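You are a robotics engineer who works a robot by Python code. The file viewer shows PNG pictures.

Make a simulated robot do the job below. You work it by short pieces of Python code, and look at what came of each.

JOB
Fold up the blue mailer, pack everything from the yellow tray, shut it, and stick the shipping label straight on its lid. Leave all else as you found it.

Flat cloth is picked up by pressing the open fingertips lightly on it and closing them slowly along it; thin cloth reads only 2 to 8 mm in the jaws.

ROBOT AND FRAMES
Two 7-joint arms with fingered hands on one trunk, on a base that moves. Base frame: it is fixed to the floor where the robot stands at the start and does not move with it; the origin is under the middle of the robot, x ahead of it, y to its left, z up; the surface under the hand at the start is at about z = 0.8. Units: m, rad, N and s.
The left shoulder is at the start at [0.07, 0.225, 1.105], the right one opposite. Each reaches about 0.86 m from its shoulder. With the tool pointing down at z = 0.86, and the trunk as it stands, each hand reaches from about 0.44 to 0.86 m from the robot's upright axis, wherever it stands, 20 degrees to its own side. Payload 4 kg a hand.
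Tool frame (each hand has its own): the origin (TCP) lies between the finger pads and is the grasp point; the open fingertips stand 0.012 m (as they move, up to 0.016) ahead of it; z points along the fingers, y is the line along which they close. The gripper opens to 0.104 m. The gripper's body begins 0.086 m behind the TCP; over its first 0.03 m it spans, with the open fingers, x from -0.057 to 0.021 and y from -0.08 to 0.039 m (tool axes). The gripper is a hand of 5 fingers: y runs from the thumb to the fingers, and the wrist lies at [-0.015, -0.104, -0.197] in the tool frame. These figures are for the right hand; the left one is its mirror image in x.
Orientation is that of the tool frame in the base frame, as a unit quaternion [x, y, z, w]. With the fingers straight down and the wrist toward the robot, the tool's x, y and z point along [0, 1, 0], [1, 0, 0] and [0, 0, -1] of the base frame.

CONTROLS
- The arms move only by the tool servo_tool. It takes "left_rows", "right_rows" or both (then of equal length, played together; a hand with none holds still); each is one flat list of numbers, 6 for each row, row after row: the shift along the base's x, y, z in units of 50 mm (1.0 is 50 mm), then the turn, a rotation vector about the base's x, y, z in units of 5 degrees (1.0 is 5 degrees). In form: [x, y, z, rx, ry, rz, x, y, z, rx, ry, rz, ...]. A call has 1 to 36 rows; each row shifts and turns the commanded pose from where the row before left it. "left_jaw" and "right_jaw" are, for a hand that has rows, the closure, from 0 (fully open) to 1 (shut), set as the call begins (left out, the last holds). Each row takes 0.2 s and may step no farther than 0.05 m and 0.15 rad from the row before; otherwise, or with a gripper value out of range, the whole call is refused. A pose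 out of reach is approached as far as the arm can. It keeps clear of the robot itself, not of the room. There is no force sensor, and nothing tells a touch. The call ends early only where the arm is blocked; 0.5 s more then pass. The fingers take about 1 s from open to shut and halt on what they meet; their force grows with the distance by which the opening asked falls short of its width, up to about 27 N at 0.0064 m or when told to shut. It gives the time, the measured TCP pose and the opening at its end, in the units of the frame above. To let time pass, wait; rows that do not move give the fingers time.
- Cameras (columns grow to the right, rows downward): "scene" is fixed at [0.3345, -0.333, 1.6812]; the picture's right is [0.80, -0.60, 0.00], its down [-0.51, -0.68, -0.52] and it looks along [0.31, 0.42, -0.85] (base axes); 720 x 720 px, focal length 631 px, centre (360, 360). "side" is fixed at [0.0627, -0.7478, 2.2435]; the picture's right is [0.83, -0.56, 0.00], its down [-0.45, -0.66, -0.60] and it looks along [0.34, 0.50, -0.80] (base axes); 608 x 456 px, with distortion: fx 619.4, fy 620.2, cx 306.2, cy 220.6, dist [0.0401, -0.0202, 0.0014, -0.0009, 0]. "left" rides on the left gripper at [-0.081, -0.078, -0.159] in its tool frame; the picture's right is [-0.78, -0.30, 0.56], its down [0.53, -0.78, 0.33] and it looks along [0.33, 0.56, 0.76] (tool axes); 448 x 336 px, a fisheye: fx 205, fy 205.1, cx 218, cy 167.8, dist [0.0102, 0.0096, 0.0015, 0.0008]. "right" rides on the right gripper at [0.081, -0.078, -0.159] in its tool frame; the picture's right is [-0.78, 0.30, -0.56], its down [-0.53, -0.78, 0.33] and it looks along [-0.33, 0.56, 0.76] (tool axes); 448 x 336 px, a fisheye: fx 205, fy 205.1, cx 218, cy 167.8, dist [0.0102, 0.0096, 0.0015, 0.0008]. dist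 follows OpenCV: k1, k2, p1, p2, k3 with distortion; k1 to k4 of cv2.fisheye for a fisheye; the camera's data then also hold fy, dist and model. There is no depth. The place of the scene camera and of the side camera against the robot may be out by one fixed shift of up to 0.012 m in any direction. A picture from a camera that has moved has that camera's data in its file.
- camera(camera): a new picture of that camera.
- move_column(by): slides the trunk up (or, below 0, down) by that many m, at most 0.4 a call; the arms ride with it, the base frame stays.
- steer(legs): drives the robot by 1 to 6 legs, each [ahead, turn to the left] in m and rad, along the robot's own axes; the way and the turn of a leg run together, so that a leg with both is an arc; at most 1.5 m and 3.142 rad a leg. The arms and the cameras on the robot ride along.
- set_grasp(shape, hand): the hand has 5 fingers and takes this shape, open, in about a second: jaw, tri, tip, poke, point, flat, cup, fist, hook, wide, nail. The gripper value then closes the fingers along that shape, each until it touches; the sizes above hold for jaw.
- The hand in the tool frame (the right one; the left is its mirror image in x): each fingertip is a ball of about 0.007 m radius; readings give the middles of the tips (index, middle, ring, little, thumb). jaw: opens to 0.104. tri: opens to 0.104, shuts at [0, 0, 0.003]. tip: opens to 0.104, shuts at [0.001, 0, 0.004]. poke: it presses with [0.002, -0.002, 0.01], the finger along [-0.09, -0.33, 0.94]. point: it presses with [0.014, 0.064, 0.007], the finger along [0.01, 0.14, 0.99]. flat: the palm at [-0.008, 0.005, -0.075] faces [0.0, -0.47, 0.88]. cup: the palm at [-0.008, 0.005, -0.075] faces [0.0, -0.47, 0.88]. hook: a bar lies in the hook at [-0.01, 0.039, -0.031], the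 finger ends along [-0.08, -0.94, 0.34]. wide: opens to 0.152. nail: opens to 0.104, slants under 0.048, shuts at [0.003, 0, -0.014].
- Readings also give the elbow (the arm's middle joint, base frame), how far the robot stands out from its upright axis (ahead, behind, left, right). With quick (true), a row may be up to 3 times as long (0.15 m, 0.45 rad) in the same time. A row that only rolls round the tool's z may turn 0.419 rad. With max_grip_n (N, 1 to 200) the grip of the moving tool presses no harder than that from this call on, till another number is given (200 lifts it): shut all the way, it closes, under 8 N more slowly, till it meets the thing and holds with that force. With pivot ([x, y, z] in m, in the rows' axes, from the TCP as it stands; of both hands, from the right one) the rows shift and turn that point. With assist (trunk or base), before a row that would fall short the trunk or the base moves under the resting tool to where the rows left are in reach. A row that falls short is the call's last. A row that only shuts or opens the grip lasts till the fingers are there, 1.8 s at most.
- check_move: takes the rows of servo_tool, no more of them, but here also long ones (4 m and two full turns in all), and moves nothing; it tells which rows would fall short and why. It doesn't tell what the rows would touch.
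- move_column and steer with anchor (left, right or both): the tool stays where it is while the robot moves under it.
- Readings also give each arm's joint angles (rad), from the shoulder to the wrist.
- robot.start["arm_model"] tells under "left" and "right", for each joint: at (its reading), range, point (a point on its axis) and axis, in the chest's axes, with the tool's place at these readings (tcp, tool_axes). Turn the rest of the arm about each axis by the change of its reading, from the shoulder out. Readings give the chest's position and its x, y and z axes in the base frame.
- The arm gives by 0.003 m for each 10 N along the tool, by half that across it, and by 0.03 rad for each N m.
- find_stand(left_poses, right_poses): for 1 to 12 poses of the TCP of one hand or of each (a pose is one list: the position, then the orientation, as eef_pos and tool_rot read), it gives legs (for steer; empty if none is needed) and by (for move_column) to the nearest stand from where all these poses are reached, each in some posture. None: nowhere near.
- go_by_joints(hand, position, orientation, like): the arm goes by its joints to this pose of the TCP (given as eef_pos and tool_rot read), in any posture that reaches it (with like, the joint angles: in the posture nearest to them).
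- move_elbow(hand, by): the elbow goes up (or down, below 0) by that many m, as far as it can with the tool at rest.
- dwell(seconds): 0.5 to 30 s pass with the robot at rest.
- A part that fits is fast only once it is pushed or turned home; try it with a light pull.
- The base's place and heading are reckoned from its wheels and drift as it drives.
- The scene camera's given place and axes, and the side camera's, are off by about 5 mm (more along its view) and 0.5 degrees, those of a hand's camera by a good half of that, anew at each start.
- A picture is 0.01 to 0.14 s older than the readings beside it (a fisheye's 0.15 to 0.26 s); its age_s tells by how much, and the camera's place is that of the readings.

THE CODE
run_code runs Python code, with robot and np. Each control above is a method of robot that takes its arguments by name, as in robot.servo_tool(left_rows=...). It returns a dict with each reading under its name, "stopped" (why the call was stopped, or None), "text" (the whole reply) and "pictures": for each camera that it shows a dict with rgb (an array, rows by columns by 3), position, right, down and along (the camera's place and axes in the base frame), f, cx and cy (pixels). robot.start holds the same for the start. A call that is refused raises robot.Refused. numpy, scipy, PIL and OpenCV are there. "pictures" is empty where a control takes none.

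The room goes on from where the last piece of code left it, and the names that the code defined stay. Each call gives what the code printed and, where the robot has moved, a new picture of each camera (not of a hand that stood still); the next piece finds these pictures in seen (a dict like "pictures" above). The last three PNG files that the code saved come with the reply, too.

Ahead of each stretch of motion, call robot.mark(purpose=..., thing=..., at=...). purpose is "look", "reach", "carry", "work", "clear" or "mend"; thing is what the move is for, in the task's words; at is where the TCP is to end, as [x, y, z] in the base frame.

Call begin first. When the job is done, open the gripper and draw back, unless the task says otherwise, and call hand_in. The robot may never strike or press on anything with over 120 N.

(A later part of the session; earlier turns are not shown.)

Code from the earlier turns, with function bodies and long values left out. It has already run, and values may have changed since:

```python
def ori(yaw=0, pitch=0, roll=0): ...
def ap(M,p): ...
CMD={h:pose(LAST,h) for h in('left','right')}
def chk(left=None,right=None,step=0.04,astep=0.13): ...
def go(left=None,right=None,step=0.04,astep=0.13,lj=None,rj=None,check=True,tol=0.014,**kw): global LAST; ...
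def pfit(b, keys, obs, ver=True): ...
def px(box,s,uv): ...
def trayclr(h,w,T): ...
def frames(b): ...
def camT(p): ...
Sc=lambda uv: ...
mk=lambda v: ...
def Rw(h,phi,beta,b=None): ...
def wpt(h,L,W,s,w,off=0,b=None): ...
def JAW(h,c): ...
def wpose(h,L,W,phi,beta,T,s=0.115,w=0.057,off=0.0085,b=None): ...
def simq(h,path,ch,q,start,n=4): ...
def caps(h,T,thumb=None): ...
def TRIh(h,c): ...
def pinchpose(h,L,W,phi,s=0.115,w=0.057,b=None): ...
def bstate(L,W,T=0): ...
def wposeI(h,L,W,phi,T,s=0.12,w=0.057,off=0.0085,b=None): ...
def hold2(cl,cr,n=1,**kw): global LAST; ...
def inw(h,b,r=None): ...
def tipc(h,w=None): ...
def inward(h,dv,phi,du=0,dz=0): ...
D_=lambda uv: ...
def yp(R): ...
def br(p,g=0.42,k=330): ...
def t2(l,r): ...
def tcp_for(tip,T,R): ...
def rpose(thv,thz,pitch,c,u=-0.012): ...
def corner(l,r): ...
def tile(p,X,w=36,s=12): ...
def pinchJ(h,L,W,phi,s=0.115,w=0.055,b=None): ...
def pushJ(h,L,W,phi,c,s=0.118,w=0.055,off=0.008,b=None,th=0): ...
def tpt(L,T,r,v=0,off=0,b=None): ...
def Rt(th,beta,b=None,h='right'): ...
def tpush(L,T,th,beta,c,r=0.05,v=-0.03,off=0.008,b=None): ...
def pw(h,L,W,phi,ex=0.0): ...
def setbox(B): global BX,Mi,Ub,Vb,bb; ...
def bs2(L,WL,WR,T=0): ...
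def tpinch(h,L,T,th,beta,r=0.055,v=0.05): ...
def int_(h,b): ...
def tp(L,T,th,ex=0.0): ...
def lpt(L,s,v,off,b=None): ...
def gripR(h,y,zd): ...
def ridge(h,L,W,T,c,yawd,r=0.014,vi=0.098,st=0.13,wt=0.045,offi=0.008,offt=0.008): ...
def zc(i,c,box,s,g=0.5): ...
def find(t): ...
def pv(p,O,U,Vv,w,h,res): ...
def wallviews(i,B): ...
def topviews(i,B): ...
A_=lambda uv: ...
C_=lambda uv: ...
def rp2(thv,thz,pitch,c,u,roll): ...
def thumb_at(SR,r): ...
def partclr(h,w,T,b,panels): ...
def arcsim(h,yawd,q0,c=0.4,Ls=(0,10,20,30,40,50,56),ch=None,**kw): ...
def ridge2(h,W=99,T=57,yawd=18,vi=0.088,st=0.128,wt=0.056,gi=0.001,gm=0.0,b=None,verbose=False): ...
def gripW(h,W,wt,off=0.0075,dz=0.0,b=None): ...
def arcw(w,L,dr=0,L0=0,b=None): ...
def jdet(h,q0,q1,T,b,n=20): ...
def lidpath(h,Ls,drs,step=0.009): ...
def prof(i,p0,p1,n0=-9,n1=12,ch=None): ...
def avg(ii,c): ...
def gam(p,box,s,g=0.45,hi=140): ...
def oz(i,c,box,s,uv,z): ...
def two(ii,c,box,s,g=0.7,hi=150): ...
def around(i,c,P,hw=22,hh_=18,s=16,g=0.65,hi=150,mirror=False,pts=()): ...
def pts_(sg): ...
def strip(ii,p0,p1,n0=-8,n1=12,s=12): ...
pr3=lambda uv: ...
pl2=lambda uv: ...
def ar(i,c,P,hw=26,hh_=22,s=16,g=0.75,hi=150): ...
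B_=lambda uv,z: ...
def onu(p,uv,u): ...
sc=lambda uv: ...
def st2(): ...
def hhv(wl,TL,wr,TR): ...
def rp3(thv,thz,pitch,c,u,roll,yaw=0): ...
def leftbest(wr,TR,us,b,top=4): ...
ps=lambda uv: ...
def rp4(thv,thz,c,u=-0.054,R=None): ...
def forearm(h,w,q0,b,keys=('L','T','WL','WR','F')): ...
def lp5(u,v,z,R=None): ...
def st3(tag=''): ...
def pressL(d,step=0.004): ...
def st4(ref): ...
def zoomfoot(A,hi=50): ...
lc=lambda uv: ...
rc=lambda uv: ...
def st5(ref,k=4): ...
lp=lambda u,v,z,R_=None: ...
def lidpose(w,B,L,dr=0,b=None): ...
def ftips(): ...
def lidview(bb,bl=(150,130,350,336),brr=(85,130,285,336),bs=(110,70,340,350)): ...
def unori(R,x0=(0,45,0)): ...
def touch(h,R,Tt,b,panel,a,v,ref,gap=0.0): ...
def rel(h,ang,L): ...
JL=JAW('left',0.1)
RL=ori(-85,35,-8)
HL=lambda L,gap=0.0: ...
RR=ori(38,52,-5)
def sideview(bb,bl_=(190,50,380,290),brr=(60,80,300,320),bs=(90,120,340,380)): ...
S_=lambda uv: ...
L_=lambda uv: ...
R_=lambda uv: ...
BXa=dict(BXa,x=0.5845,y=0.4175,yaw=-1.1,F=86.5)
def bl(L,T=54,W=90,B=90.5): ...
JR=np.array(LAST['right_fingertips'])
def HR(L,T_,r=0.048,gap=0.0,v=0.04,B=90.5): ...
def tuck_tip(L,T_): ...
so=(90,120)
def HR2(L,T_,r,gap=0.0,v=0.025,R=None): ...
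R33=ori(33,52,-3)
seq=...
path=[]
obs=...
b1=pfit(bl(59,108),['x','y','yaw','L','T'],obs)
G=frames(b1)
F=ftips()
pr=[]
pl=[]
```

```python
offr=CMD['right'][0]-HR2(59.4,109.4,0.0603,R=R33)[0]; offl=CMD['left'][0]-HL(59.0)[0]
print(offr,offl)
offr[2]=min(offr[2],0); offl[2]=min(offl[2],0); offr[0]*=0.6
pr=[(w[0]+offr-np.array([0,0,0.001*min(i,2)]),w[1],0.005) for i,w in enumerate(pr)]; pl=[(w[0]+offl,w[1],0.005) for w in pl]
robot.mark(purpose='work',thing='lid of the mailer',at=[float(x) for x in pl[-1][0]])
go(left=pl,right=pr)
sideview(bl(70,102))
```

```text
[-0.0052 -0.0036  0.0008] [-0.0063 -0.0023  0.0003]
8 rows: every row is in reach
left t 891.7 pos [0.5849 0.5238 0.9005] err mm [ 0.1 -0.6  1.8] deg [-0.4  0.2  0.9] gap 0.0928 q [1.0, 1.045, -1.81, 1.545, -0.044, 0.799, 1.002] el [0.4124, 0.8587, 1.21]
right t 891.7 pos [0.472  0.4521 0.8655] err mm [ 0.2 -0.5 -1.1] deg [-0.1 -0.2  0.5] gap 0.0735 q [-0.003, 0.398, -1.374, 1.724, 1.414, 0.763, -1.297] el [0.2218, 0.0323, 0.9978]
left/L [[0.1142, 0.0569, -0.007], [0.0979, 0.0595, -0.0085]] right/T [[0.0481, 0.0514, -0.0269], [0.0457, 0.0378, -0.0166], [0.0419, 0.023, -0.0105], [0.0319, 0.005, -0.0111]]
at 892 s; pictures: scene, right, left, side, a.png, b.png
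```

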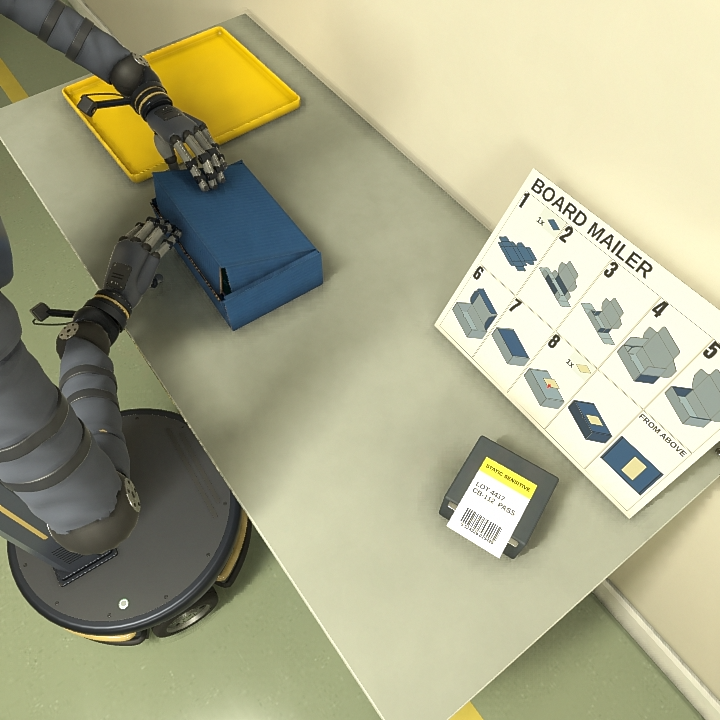

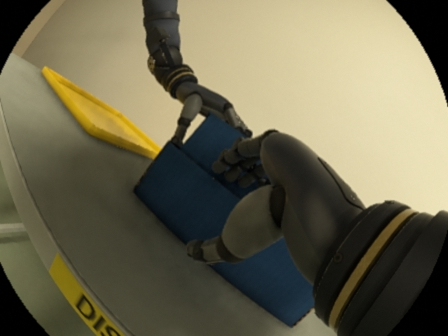

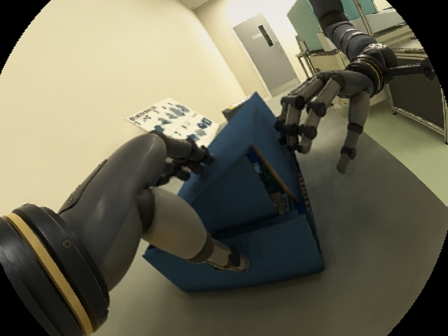

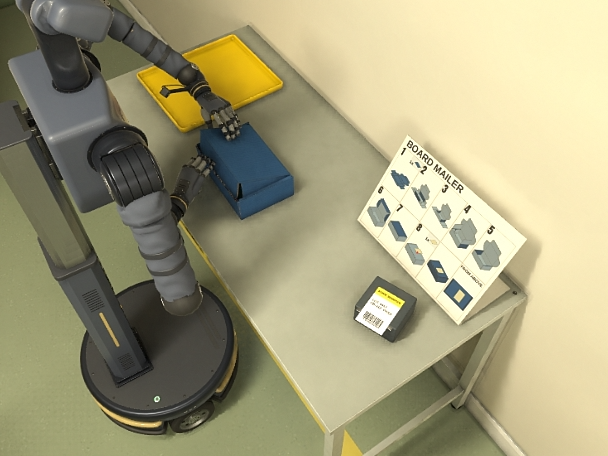

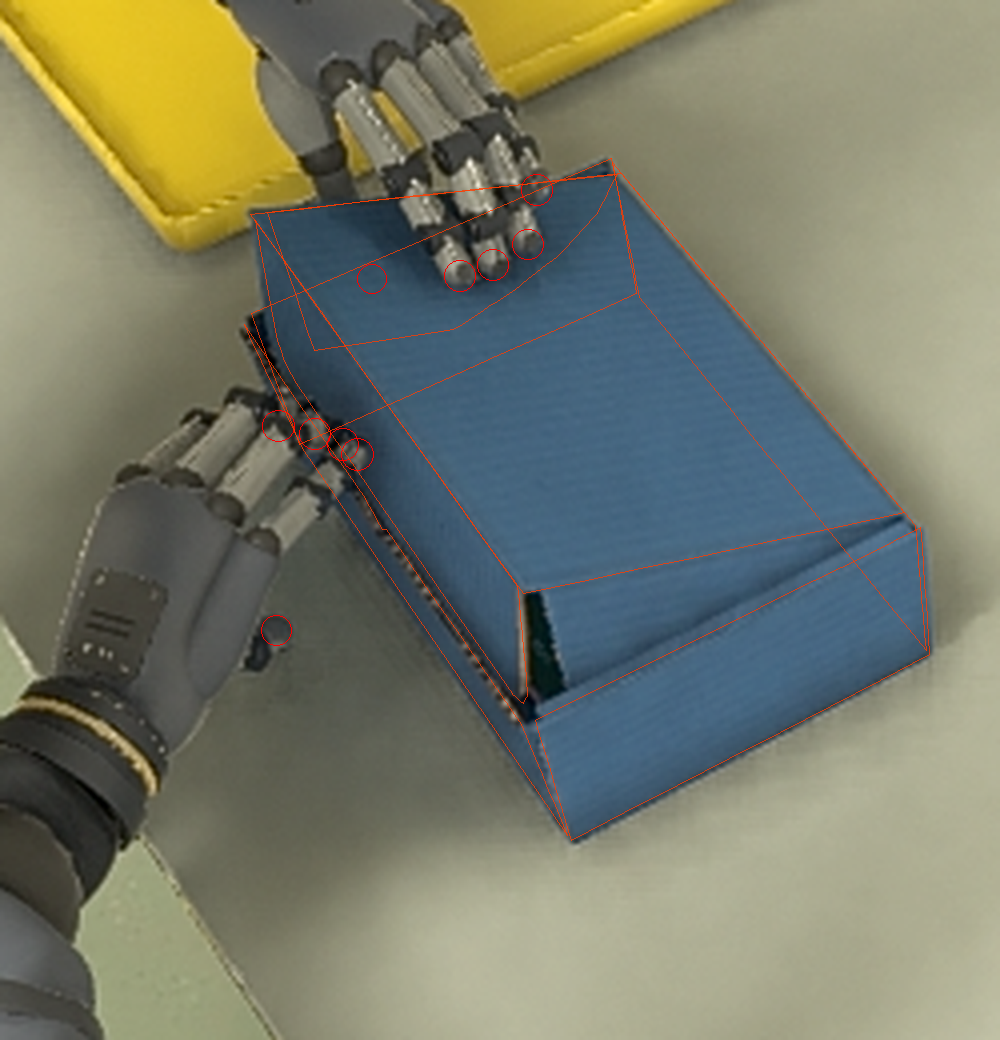

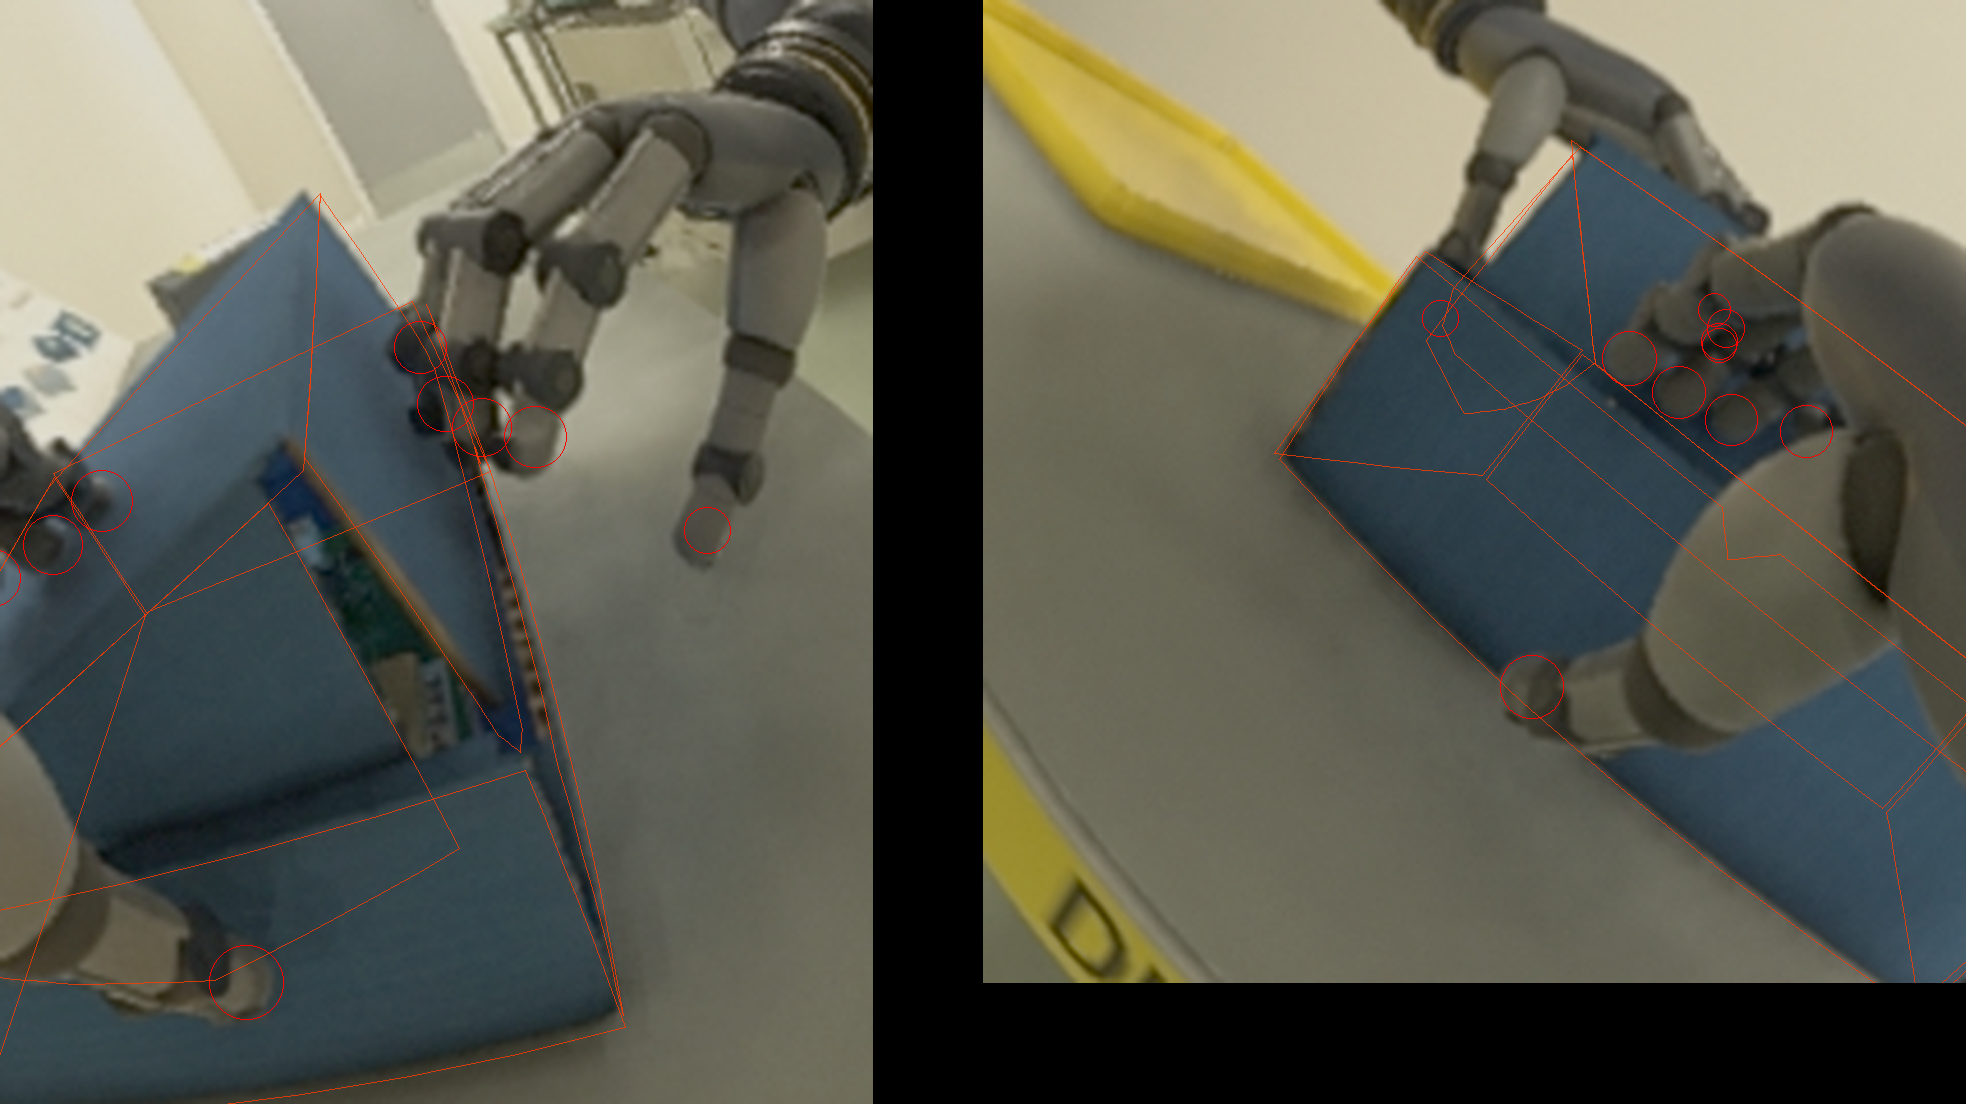

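```python
for L in (70,80,90):
  for R,nm in ((RL,'RL'),(ori(-85,25,-8),'p25'),(ori(-85,45,-8),'p45'),(ori(-85,35,0),'r0')):
    b=bl(L,95); w=touch('left',R,JL,b,'L',0.114,0.057,0,0)
    G=frames(b); Tp=w[0]+JL@R.T
    print(L,nm,np.round(w[0],3),np.round(ap(np.linalg.inv(G['L']),Tp)[:4,2],3),np.round(ap(np.linalg.inv(G['floor']),Tp)[4],3),partclr('left',w,JL,b,['SL','WL','IL']),trayclr('left',w,JL) if False else '')
```

```text
70 RL [0.586 0.524 0.901] [-0.008 -0.011 -0.018 -0.033] [-0.03   0.146  0.067] {'SL': {np.str_('th'): 14, np.str_('tht'): 4}, 'WL': {np.str_('tht'): 15}, 'IL': {np.str_('tht'): 10}} 
70 p25 [0.586 0.528 0.909] [-0.008 -0.011 -0.018 -0.036] [-0.029  0.155  0.084] {'SL': {np.str_('tht'): 14}, 'WL': {}, 'IL': {np.str_('tht'): 20}} 
70 p45 [0.585 0.518 0.894] [-0.008 -0.011 -0.017 -0.031] [-0.03   0.133  0.053] {'SL': {np.str_('th'): 4, np.str_('tht'): -8}, 'WL': {np.str_('th'): 15, np.str_('tht'): 2}, 'IL': {np.str_('th'): 10, np.str_('tht'): -2}} 
70 r0 [0.59  0.524 0.902] [-0.008 -0.013 -0.022 -0.039] [-0.021  0.147  0.067] {'SL': {np.str_('th'): 15, np.str_('tht'): 5}, 'WL': {np.str_('tht'): 16}, 'IL': {np.str_('tht'): 11}} 
80 RL [0.579 0.524 0.882] [-0.008 -0.008 -0.012 -0.026] [-0.036  0.146  0.049] {'SL': {np.str_('th'): 14, np.str_('tht'): 4}, 'WL': {np.str_('tht'): 15}, 'IL': {np.str_('th'): 20, np.str_('tht'): 10}} 
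80 p25 [0.58  0.528 0.891] [-0.008 -0.008 -0.012 -0.028] [-0.035  0.155  0.065] {'SL': {np.str_('tht'): 14}, 'WL': {}, 'IL': {np.str_('tht'): 19}} 
80 p45 [0.579 0.518 0.875] [-0.008 -0.008 -0.012 -0.023] [-0.036  0.133  0.034] {'SL': {np.str_('th'): 4, np.str_('tht'): -7}, 'WL': {np.str_('th'): 15, np.str_('tht'): 2}, 'IL': {np.str_('th'): 10, np.str_('tht'): -3}} 
80 r0 [0.583 0.525 0.883] [-0.008 -0.01  -0.017 -0.032] [-0.027  0.147  0.049] {'SL': {np.str_('th'): 15, np.str_('tht'): 5}, 'WL': {np.str_('tht'): 16}, 'IL': {np.str_('tht'): 11}} 
90 RL [0.576 0.524 0.866] [-0.011 -0.008 -0.009 -0.021] [-0.039  0.146  0.032] {'SL': {np.str_('th'): 14, np.str_('tht'): 4}, 'WL': {np.str_('tht'): 15}, 'IL': {np.str_('th'): 20, np.str_('tht'): 9}} 
90 p25 [0.577 0.529 0.874] [-0.011 -0.008 -0.01  -0.023] [-0.038  0.155  0.048] {'SL': {np.str_('tht'): 13}, 'WL': {}, 'IL': {np.str_('tht'): 19}} 
90 p45 [0.576 0.519 0.858] [-0.011 -0.008 -0.009 -0.018] [-0.039  0.133  0.017] {'SL': {np.str_('th'): 4, np.str_('tht'): -7}, 'WL': {np.str_('th'): 15, np.str_('tht'): 2}, 'IL': {np.str_('th'): 9, np.str_('tht'): -3}} 
90 r0 [0.58  0.525 0.864] [-0.009 -0.008 -0.012 -0.025] [-0.03   0.147  0.03 ] {'SL': {np.str_('th'): 15, np.str_('tht'): 5}, 'WL': {np.str_('tht'): 16}, 'IL': {np.str_('tht'): 10}} 
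at 892 s; pictures: none, as the robot has not moved
```

```python
RL2=ori(-85,29,-5)
def HL2(L,gap=0.0,R=RL2,s=0.114): return touch('left',R,JL,bl(L,95),'L',s,0.057,0,gap)
pl=[(*HL2(72,R=ori(-85,33,-7)),0.005),(*HL2(77,R=ori(-85,31,-6)),0.005),(*HL2(82),0.005),(*HL2(87),0.005)]
X,R=CMD['right']
pr=[(X+[-0.010,0,0.001],R),(X+[-0.022,-0.004,0.010],R),(X+[-0.032,-0.012,0.025],R),(X+[-0.036,-0.02,0.04],R)]
print([np.round(w[0],4) for w in pl],CMD['left'][0])
robot.mark(purpose='work',thing='lid of the mailer',at=[float(x) for x in pl[-1][0]])
go(left=pl,right=pr)
sideview(bl(86,92))
```

```text
[array([0.5846, 0.525 , 0.899 ]), array([0.582 , 0.5261, 0.8912]), array([0.5801, 0.5271, 0.8834]), array([0.5786, 0.5271, 0.875 ])] [0.5848 0.5244 0.8987]
7 rows: every row is in reach
left t 893.5 pos [0.579  0.5267 0.8767] err mm [ 0.4 -0.4  1.7] deg [-0.4  0.3  0.5] gap 0.0938 q [1.014, 1.038, -1.848, 1.576, -0.127, 0.693, 1.005] el [0.4092, 0.8586, 1.2081]
right t 893.5 pos [0.4367 0.432  0.9071] err mm [ 0.9 -0.6  0.5] deg [-0.2 -0.2  0.5] gap 0.0735 q [-0.086, 0.501, -1.379, 1.932, 1.454, 0.777, -1.436] el [0.1965, 0.0018, 1.0105]
left/L [[0.1149, 0.0576, -0.0057], [0.097, 0.0582, -0.0068]] right/T [[-0.0424, 0.03, -0.0595], [-0.0437, 0.0164, -0.049], [-0.0468, 0.0007, -0.0425], [-0.0569, -0.0163, -0.0421]]
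at 893 s; pictures: scene, right, left, side, a.png, b.png
```

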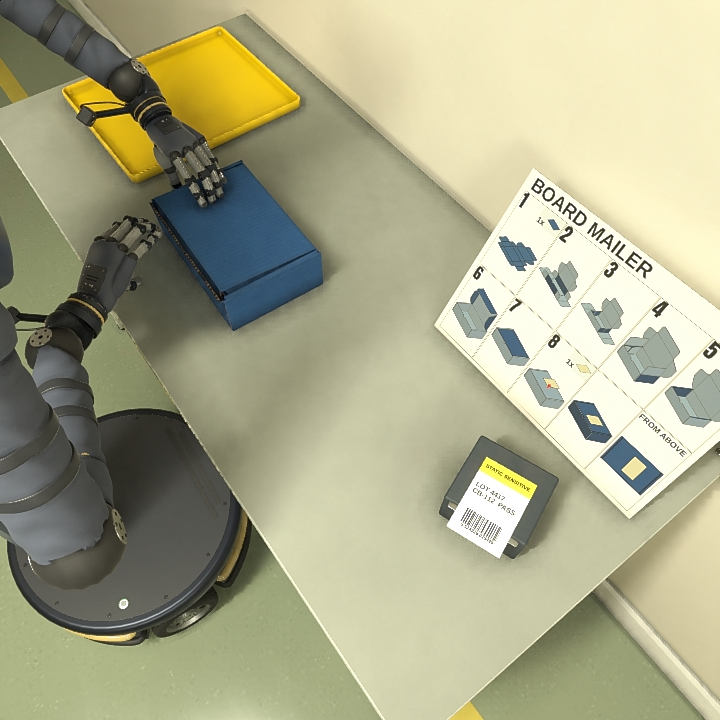

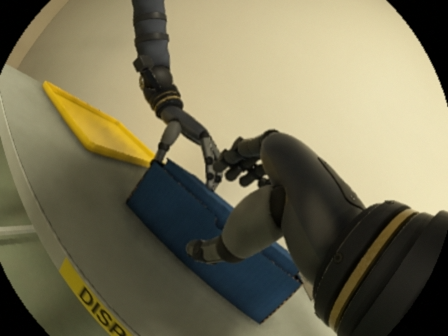

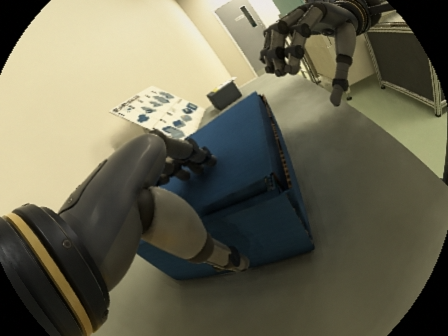

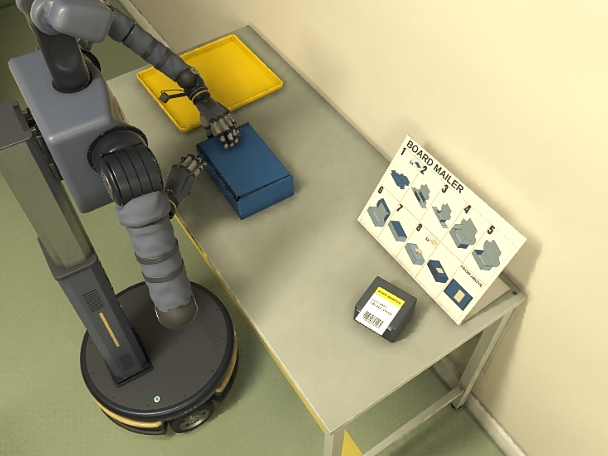

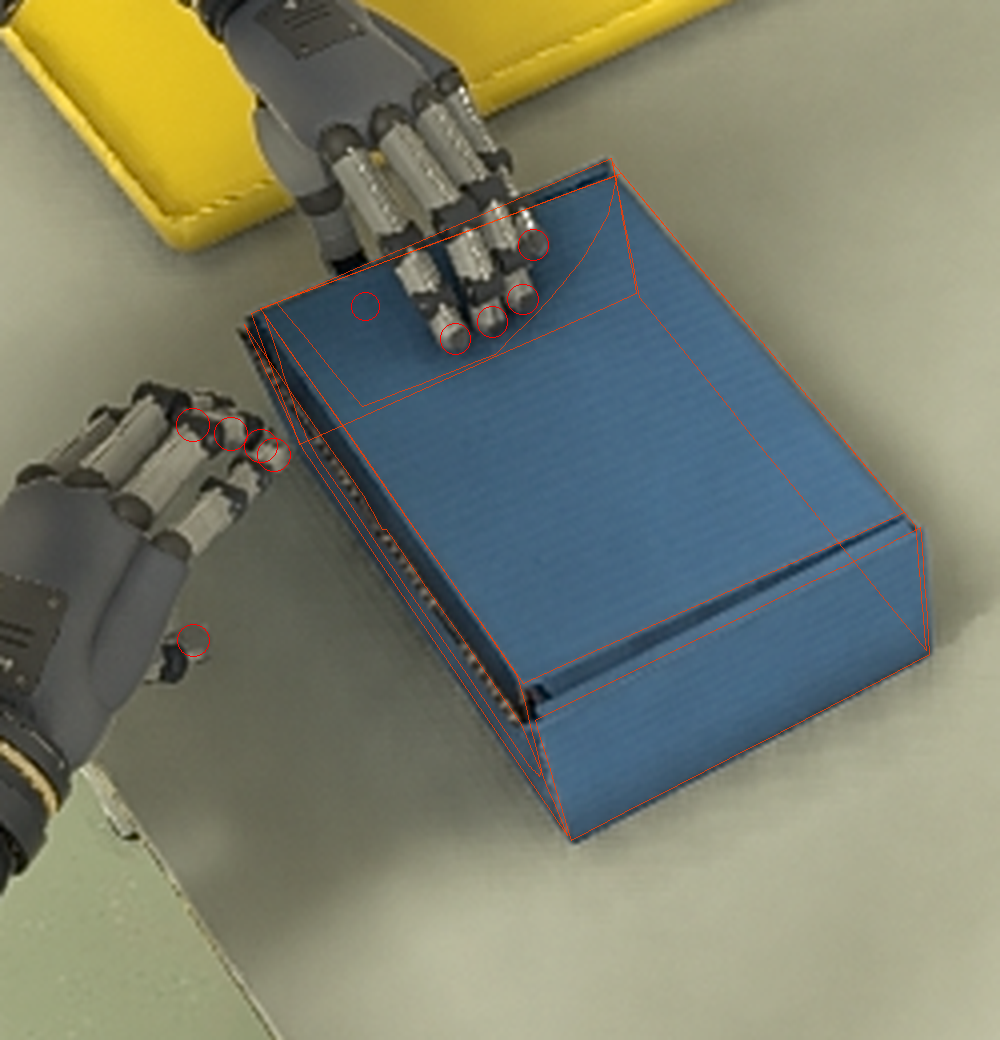

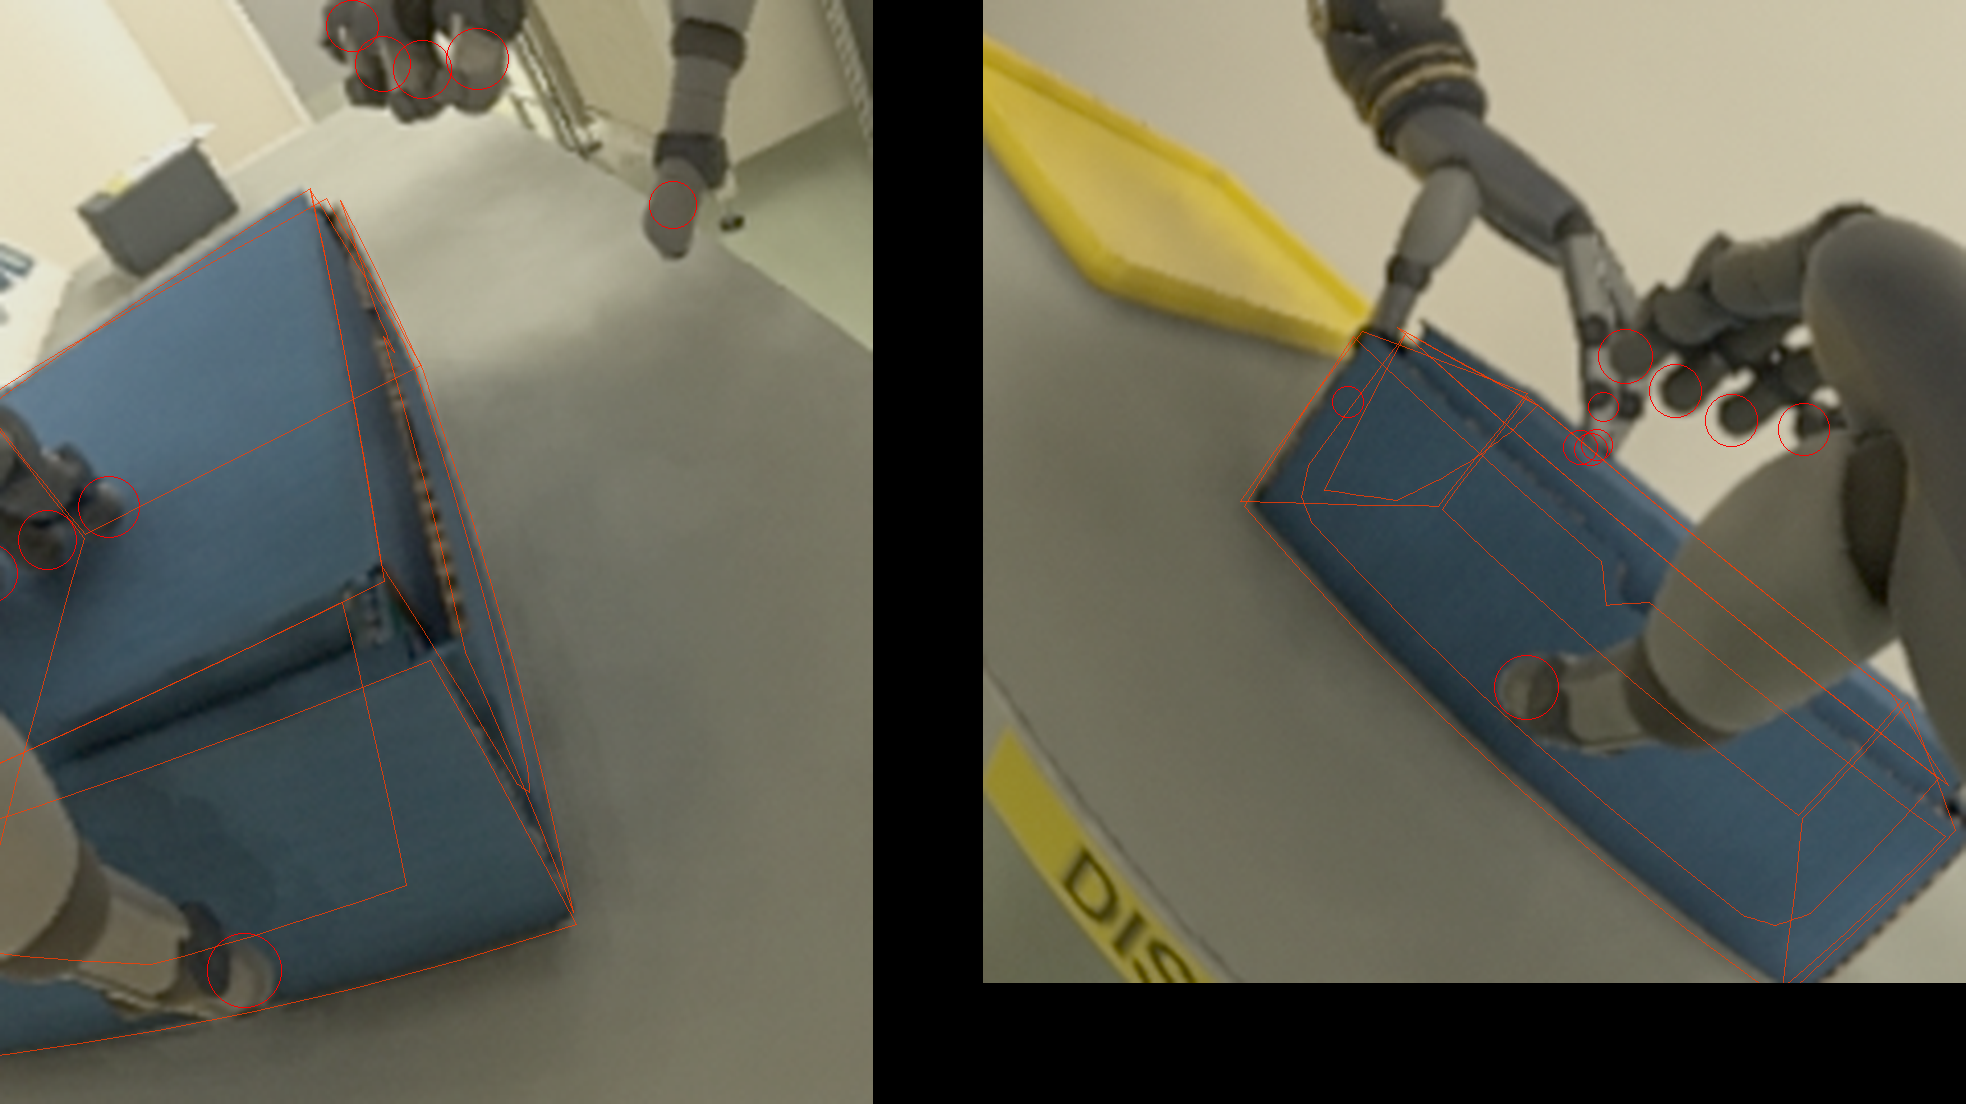

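```python
pl=[(*HL2(90),0.004),(*HL2(90,-0.0065),0.003)]
robot.mark(purpose='work',thing='lid of the mailer',at=[float(x) for x in pl[-1][0]])
go(left=pl)
sideview(bl(90,88))
```

```text
5 rows: every row is in reach
left t 894.9 pos [0.5784 0.5279 0.8656] err mm [0.4 0.8 2.2] deg [-0.5 -0.1  0.2] gap 0.0917 q [0.983, 1.023, -1.836, 1.539, -0.119, 0.712, 0.97] el [0.4152, 0.8536, 1.2001]
left/L [[0.1132, 0.0556, -0.0067], [0.0963, 0.0562, -0.0045]] right/T [[-0.0547, 0.03, -0.0595], [-0.056, 0.0164, -0.049], [-0.0592, 0.0007, -0.0425], [-0.0692, -0.0163, -0.0421]]
at 895 s; pictures: scene, left, side, a.png, b.png
```

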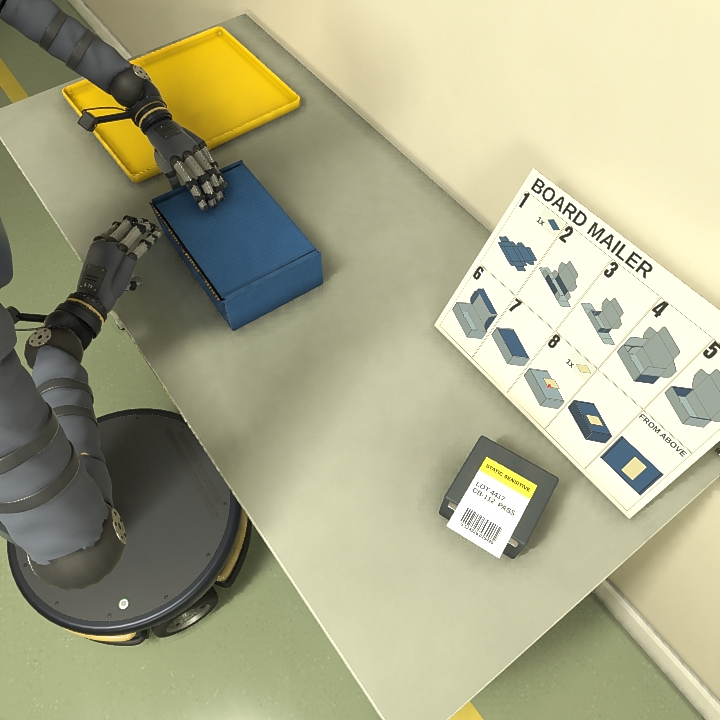

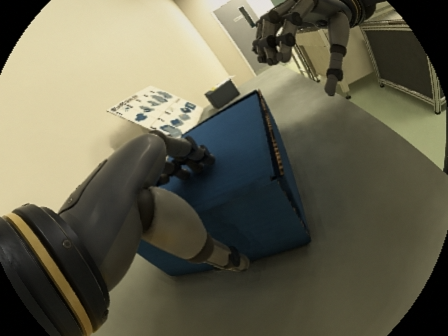

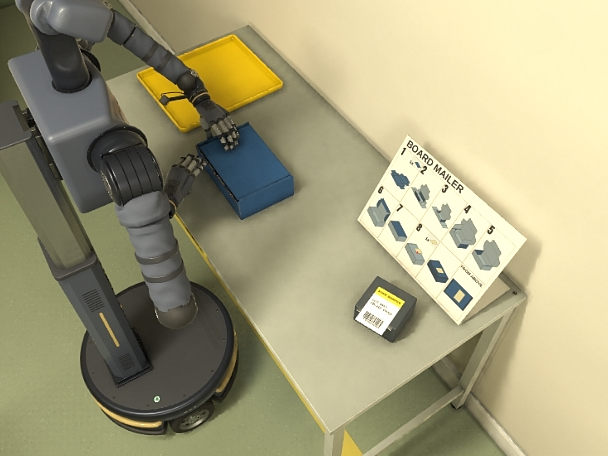

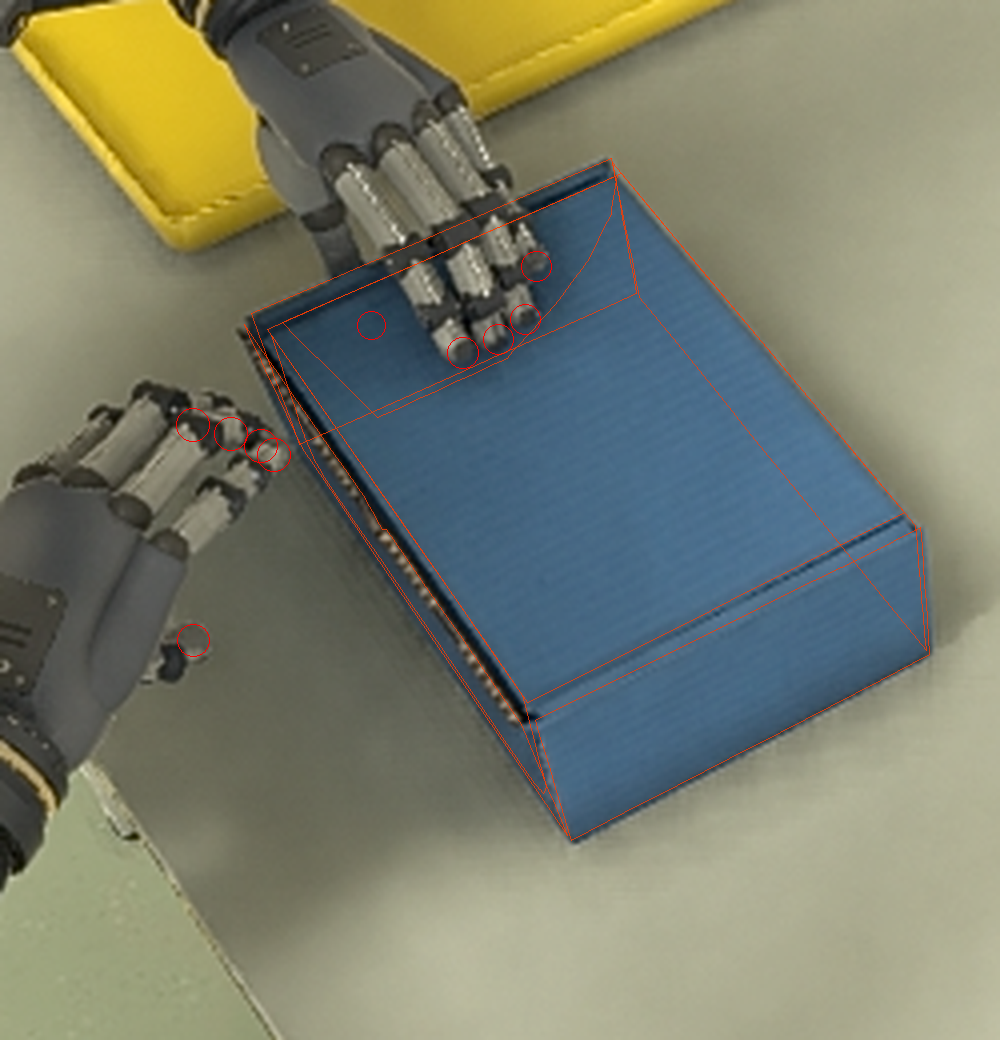

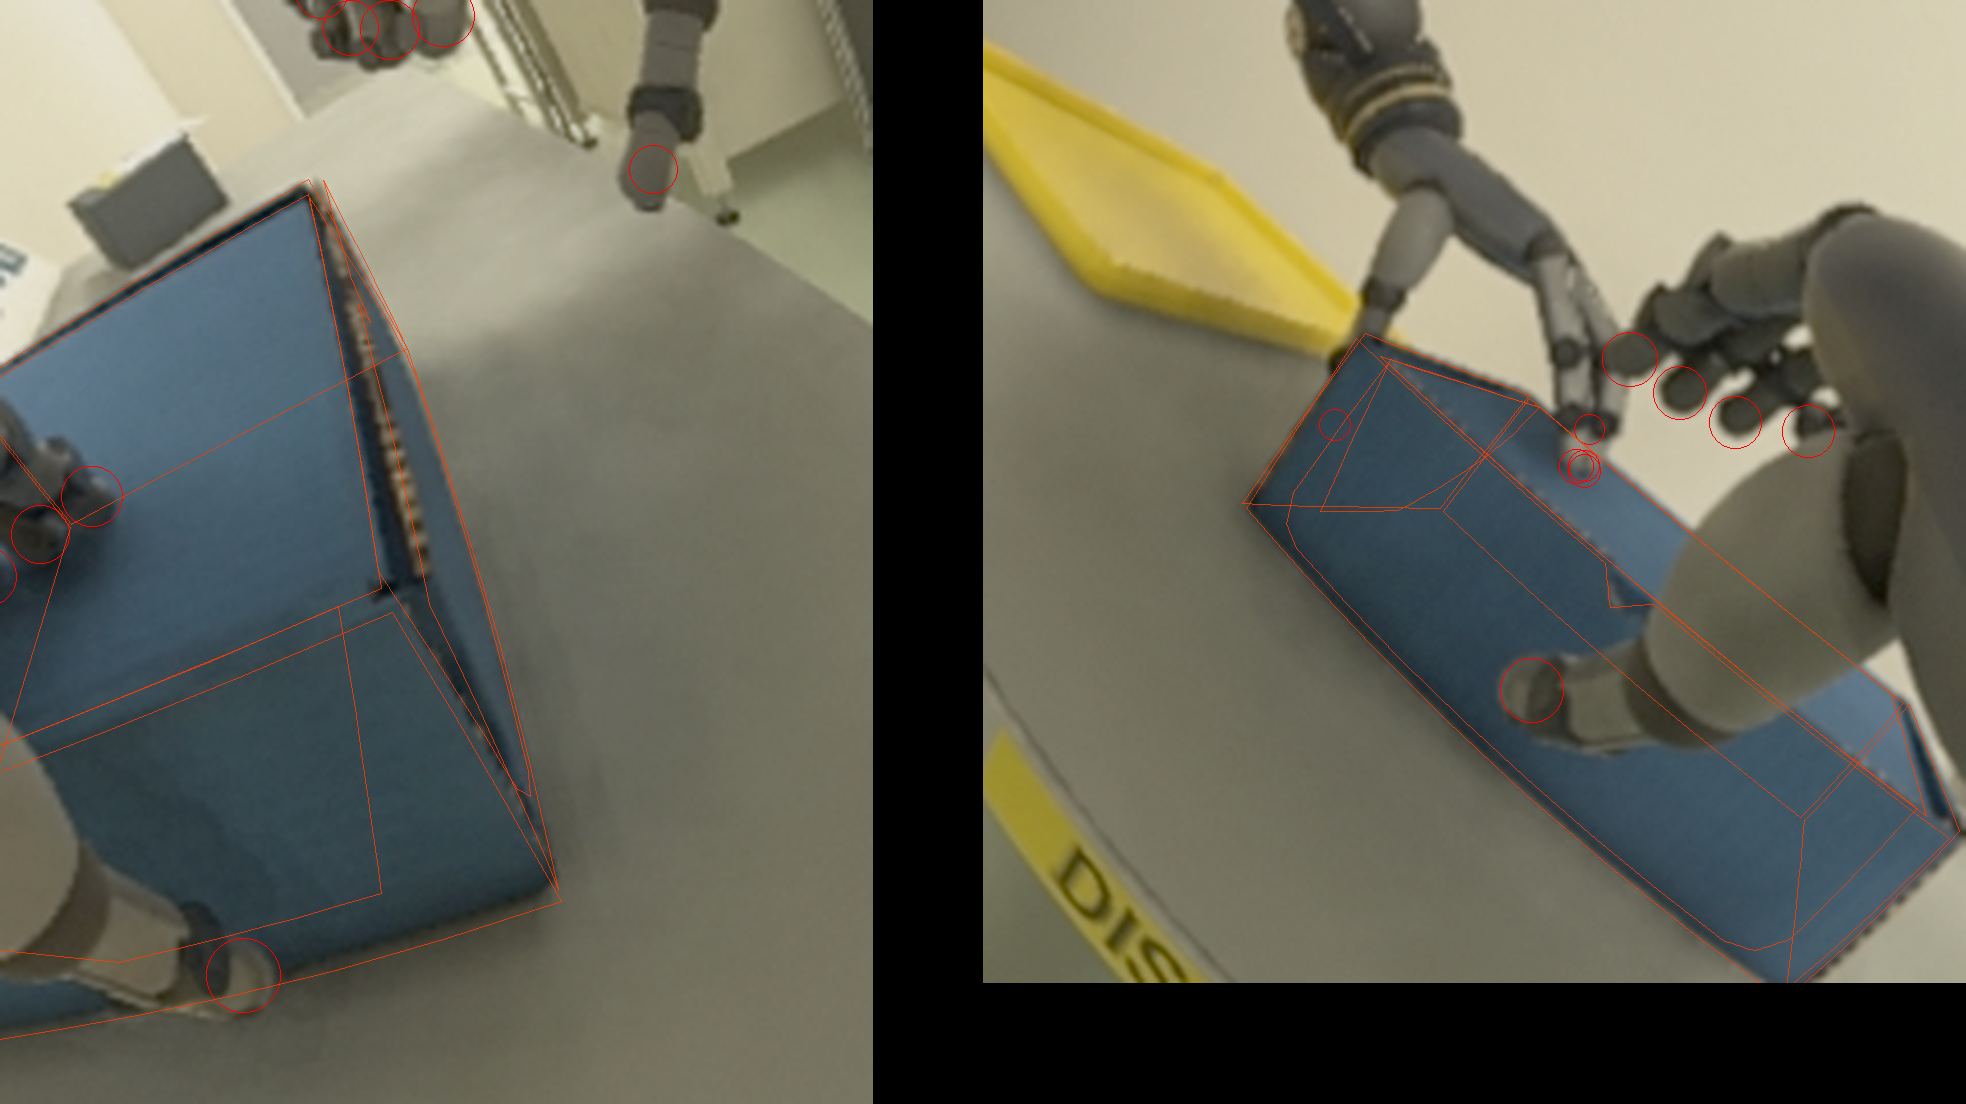

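```python
X,R=CMD['left']
pl=[(X+[0,0,0.012],R,0.004),(X+[0,0.012,0.04],R,0.015)]
robot.mark(purpose='clear',thing='lid of the mailer',at=[float(x) for x in pl[-1][0]])
go(left=pl)
sideview(bl(90,88))
```

```text
6 rows: every row is in reach
left t 896.7 pos [0.5775 0.54   0.9043] err mm [-0.5  0.9  0.9] deg [-0.   0.1  0.4] gap 0.0933 q [1.082, 1.11, -1.864, 1.648, -0.175, 0.703, 1.072] el [0.401, 0.8756, 1.2284]
left/L [[0.1144, 0.0686, -0.0437], [0.0975, 0.0712, -0.0416]] right/T [[-0.0547, 0.03, -0.0595], [-0.056, 0.0164, -0.049], [-0.0592, 0.0007, -0.0425], [-0.0692, -0.0163, -0.0421]]
at 897 s; pictures: scene, left, side, a.png, b.png
```

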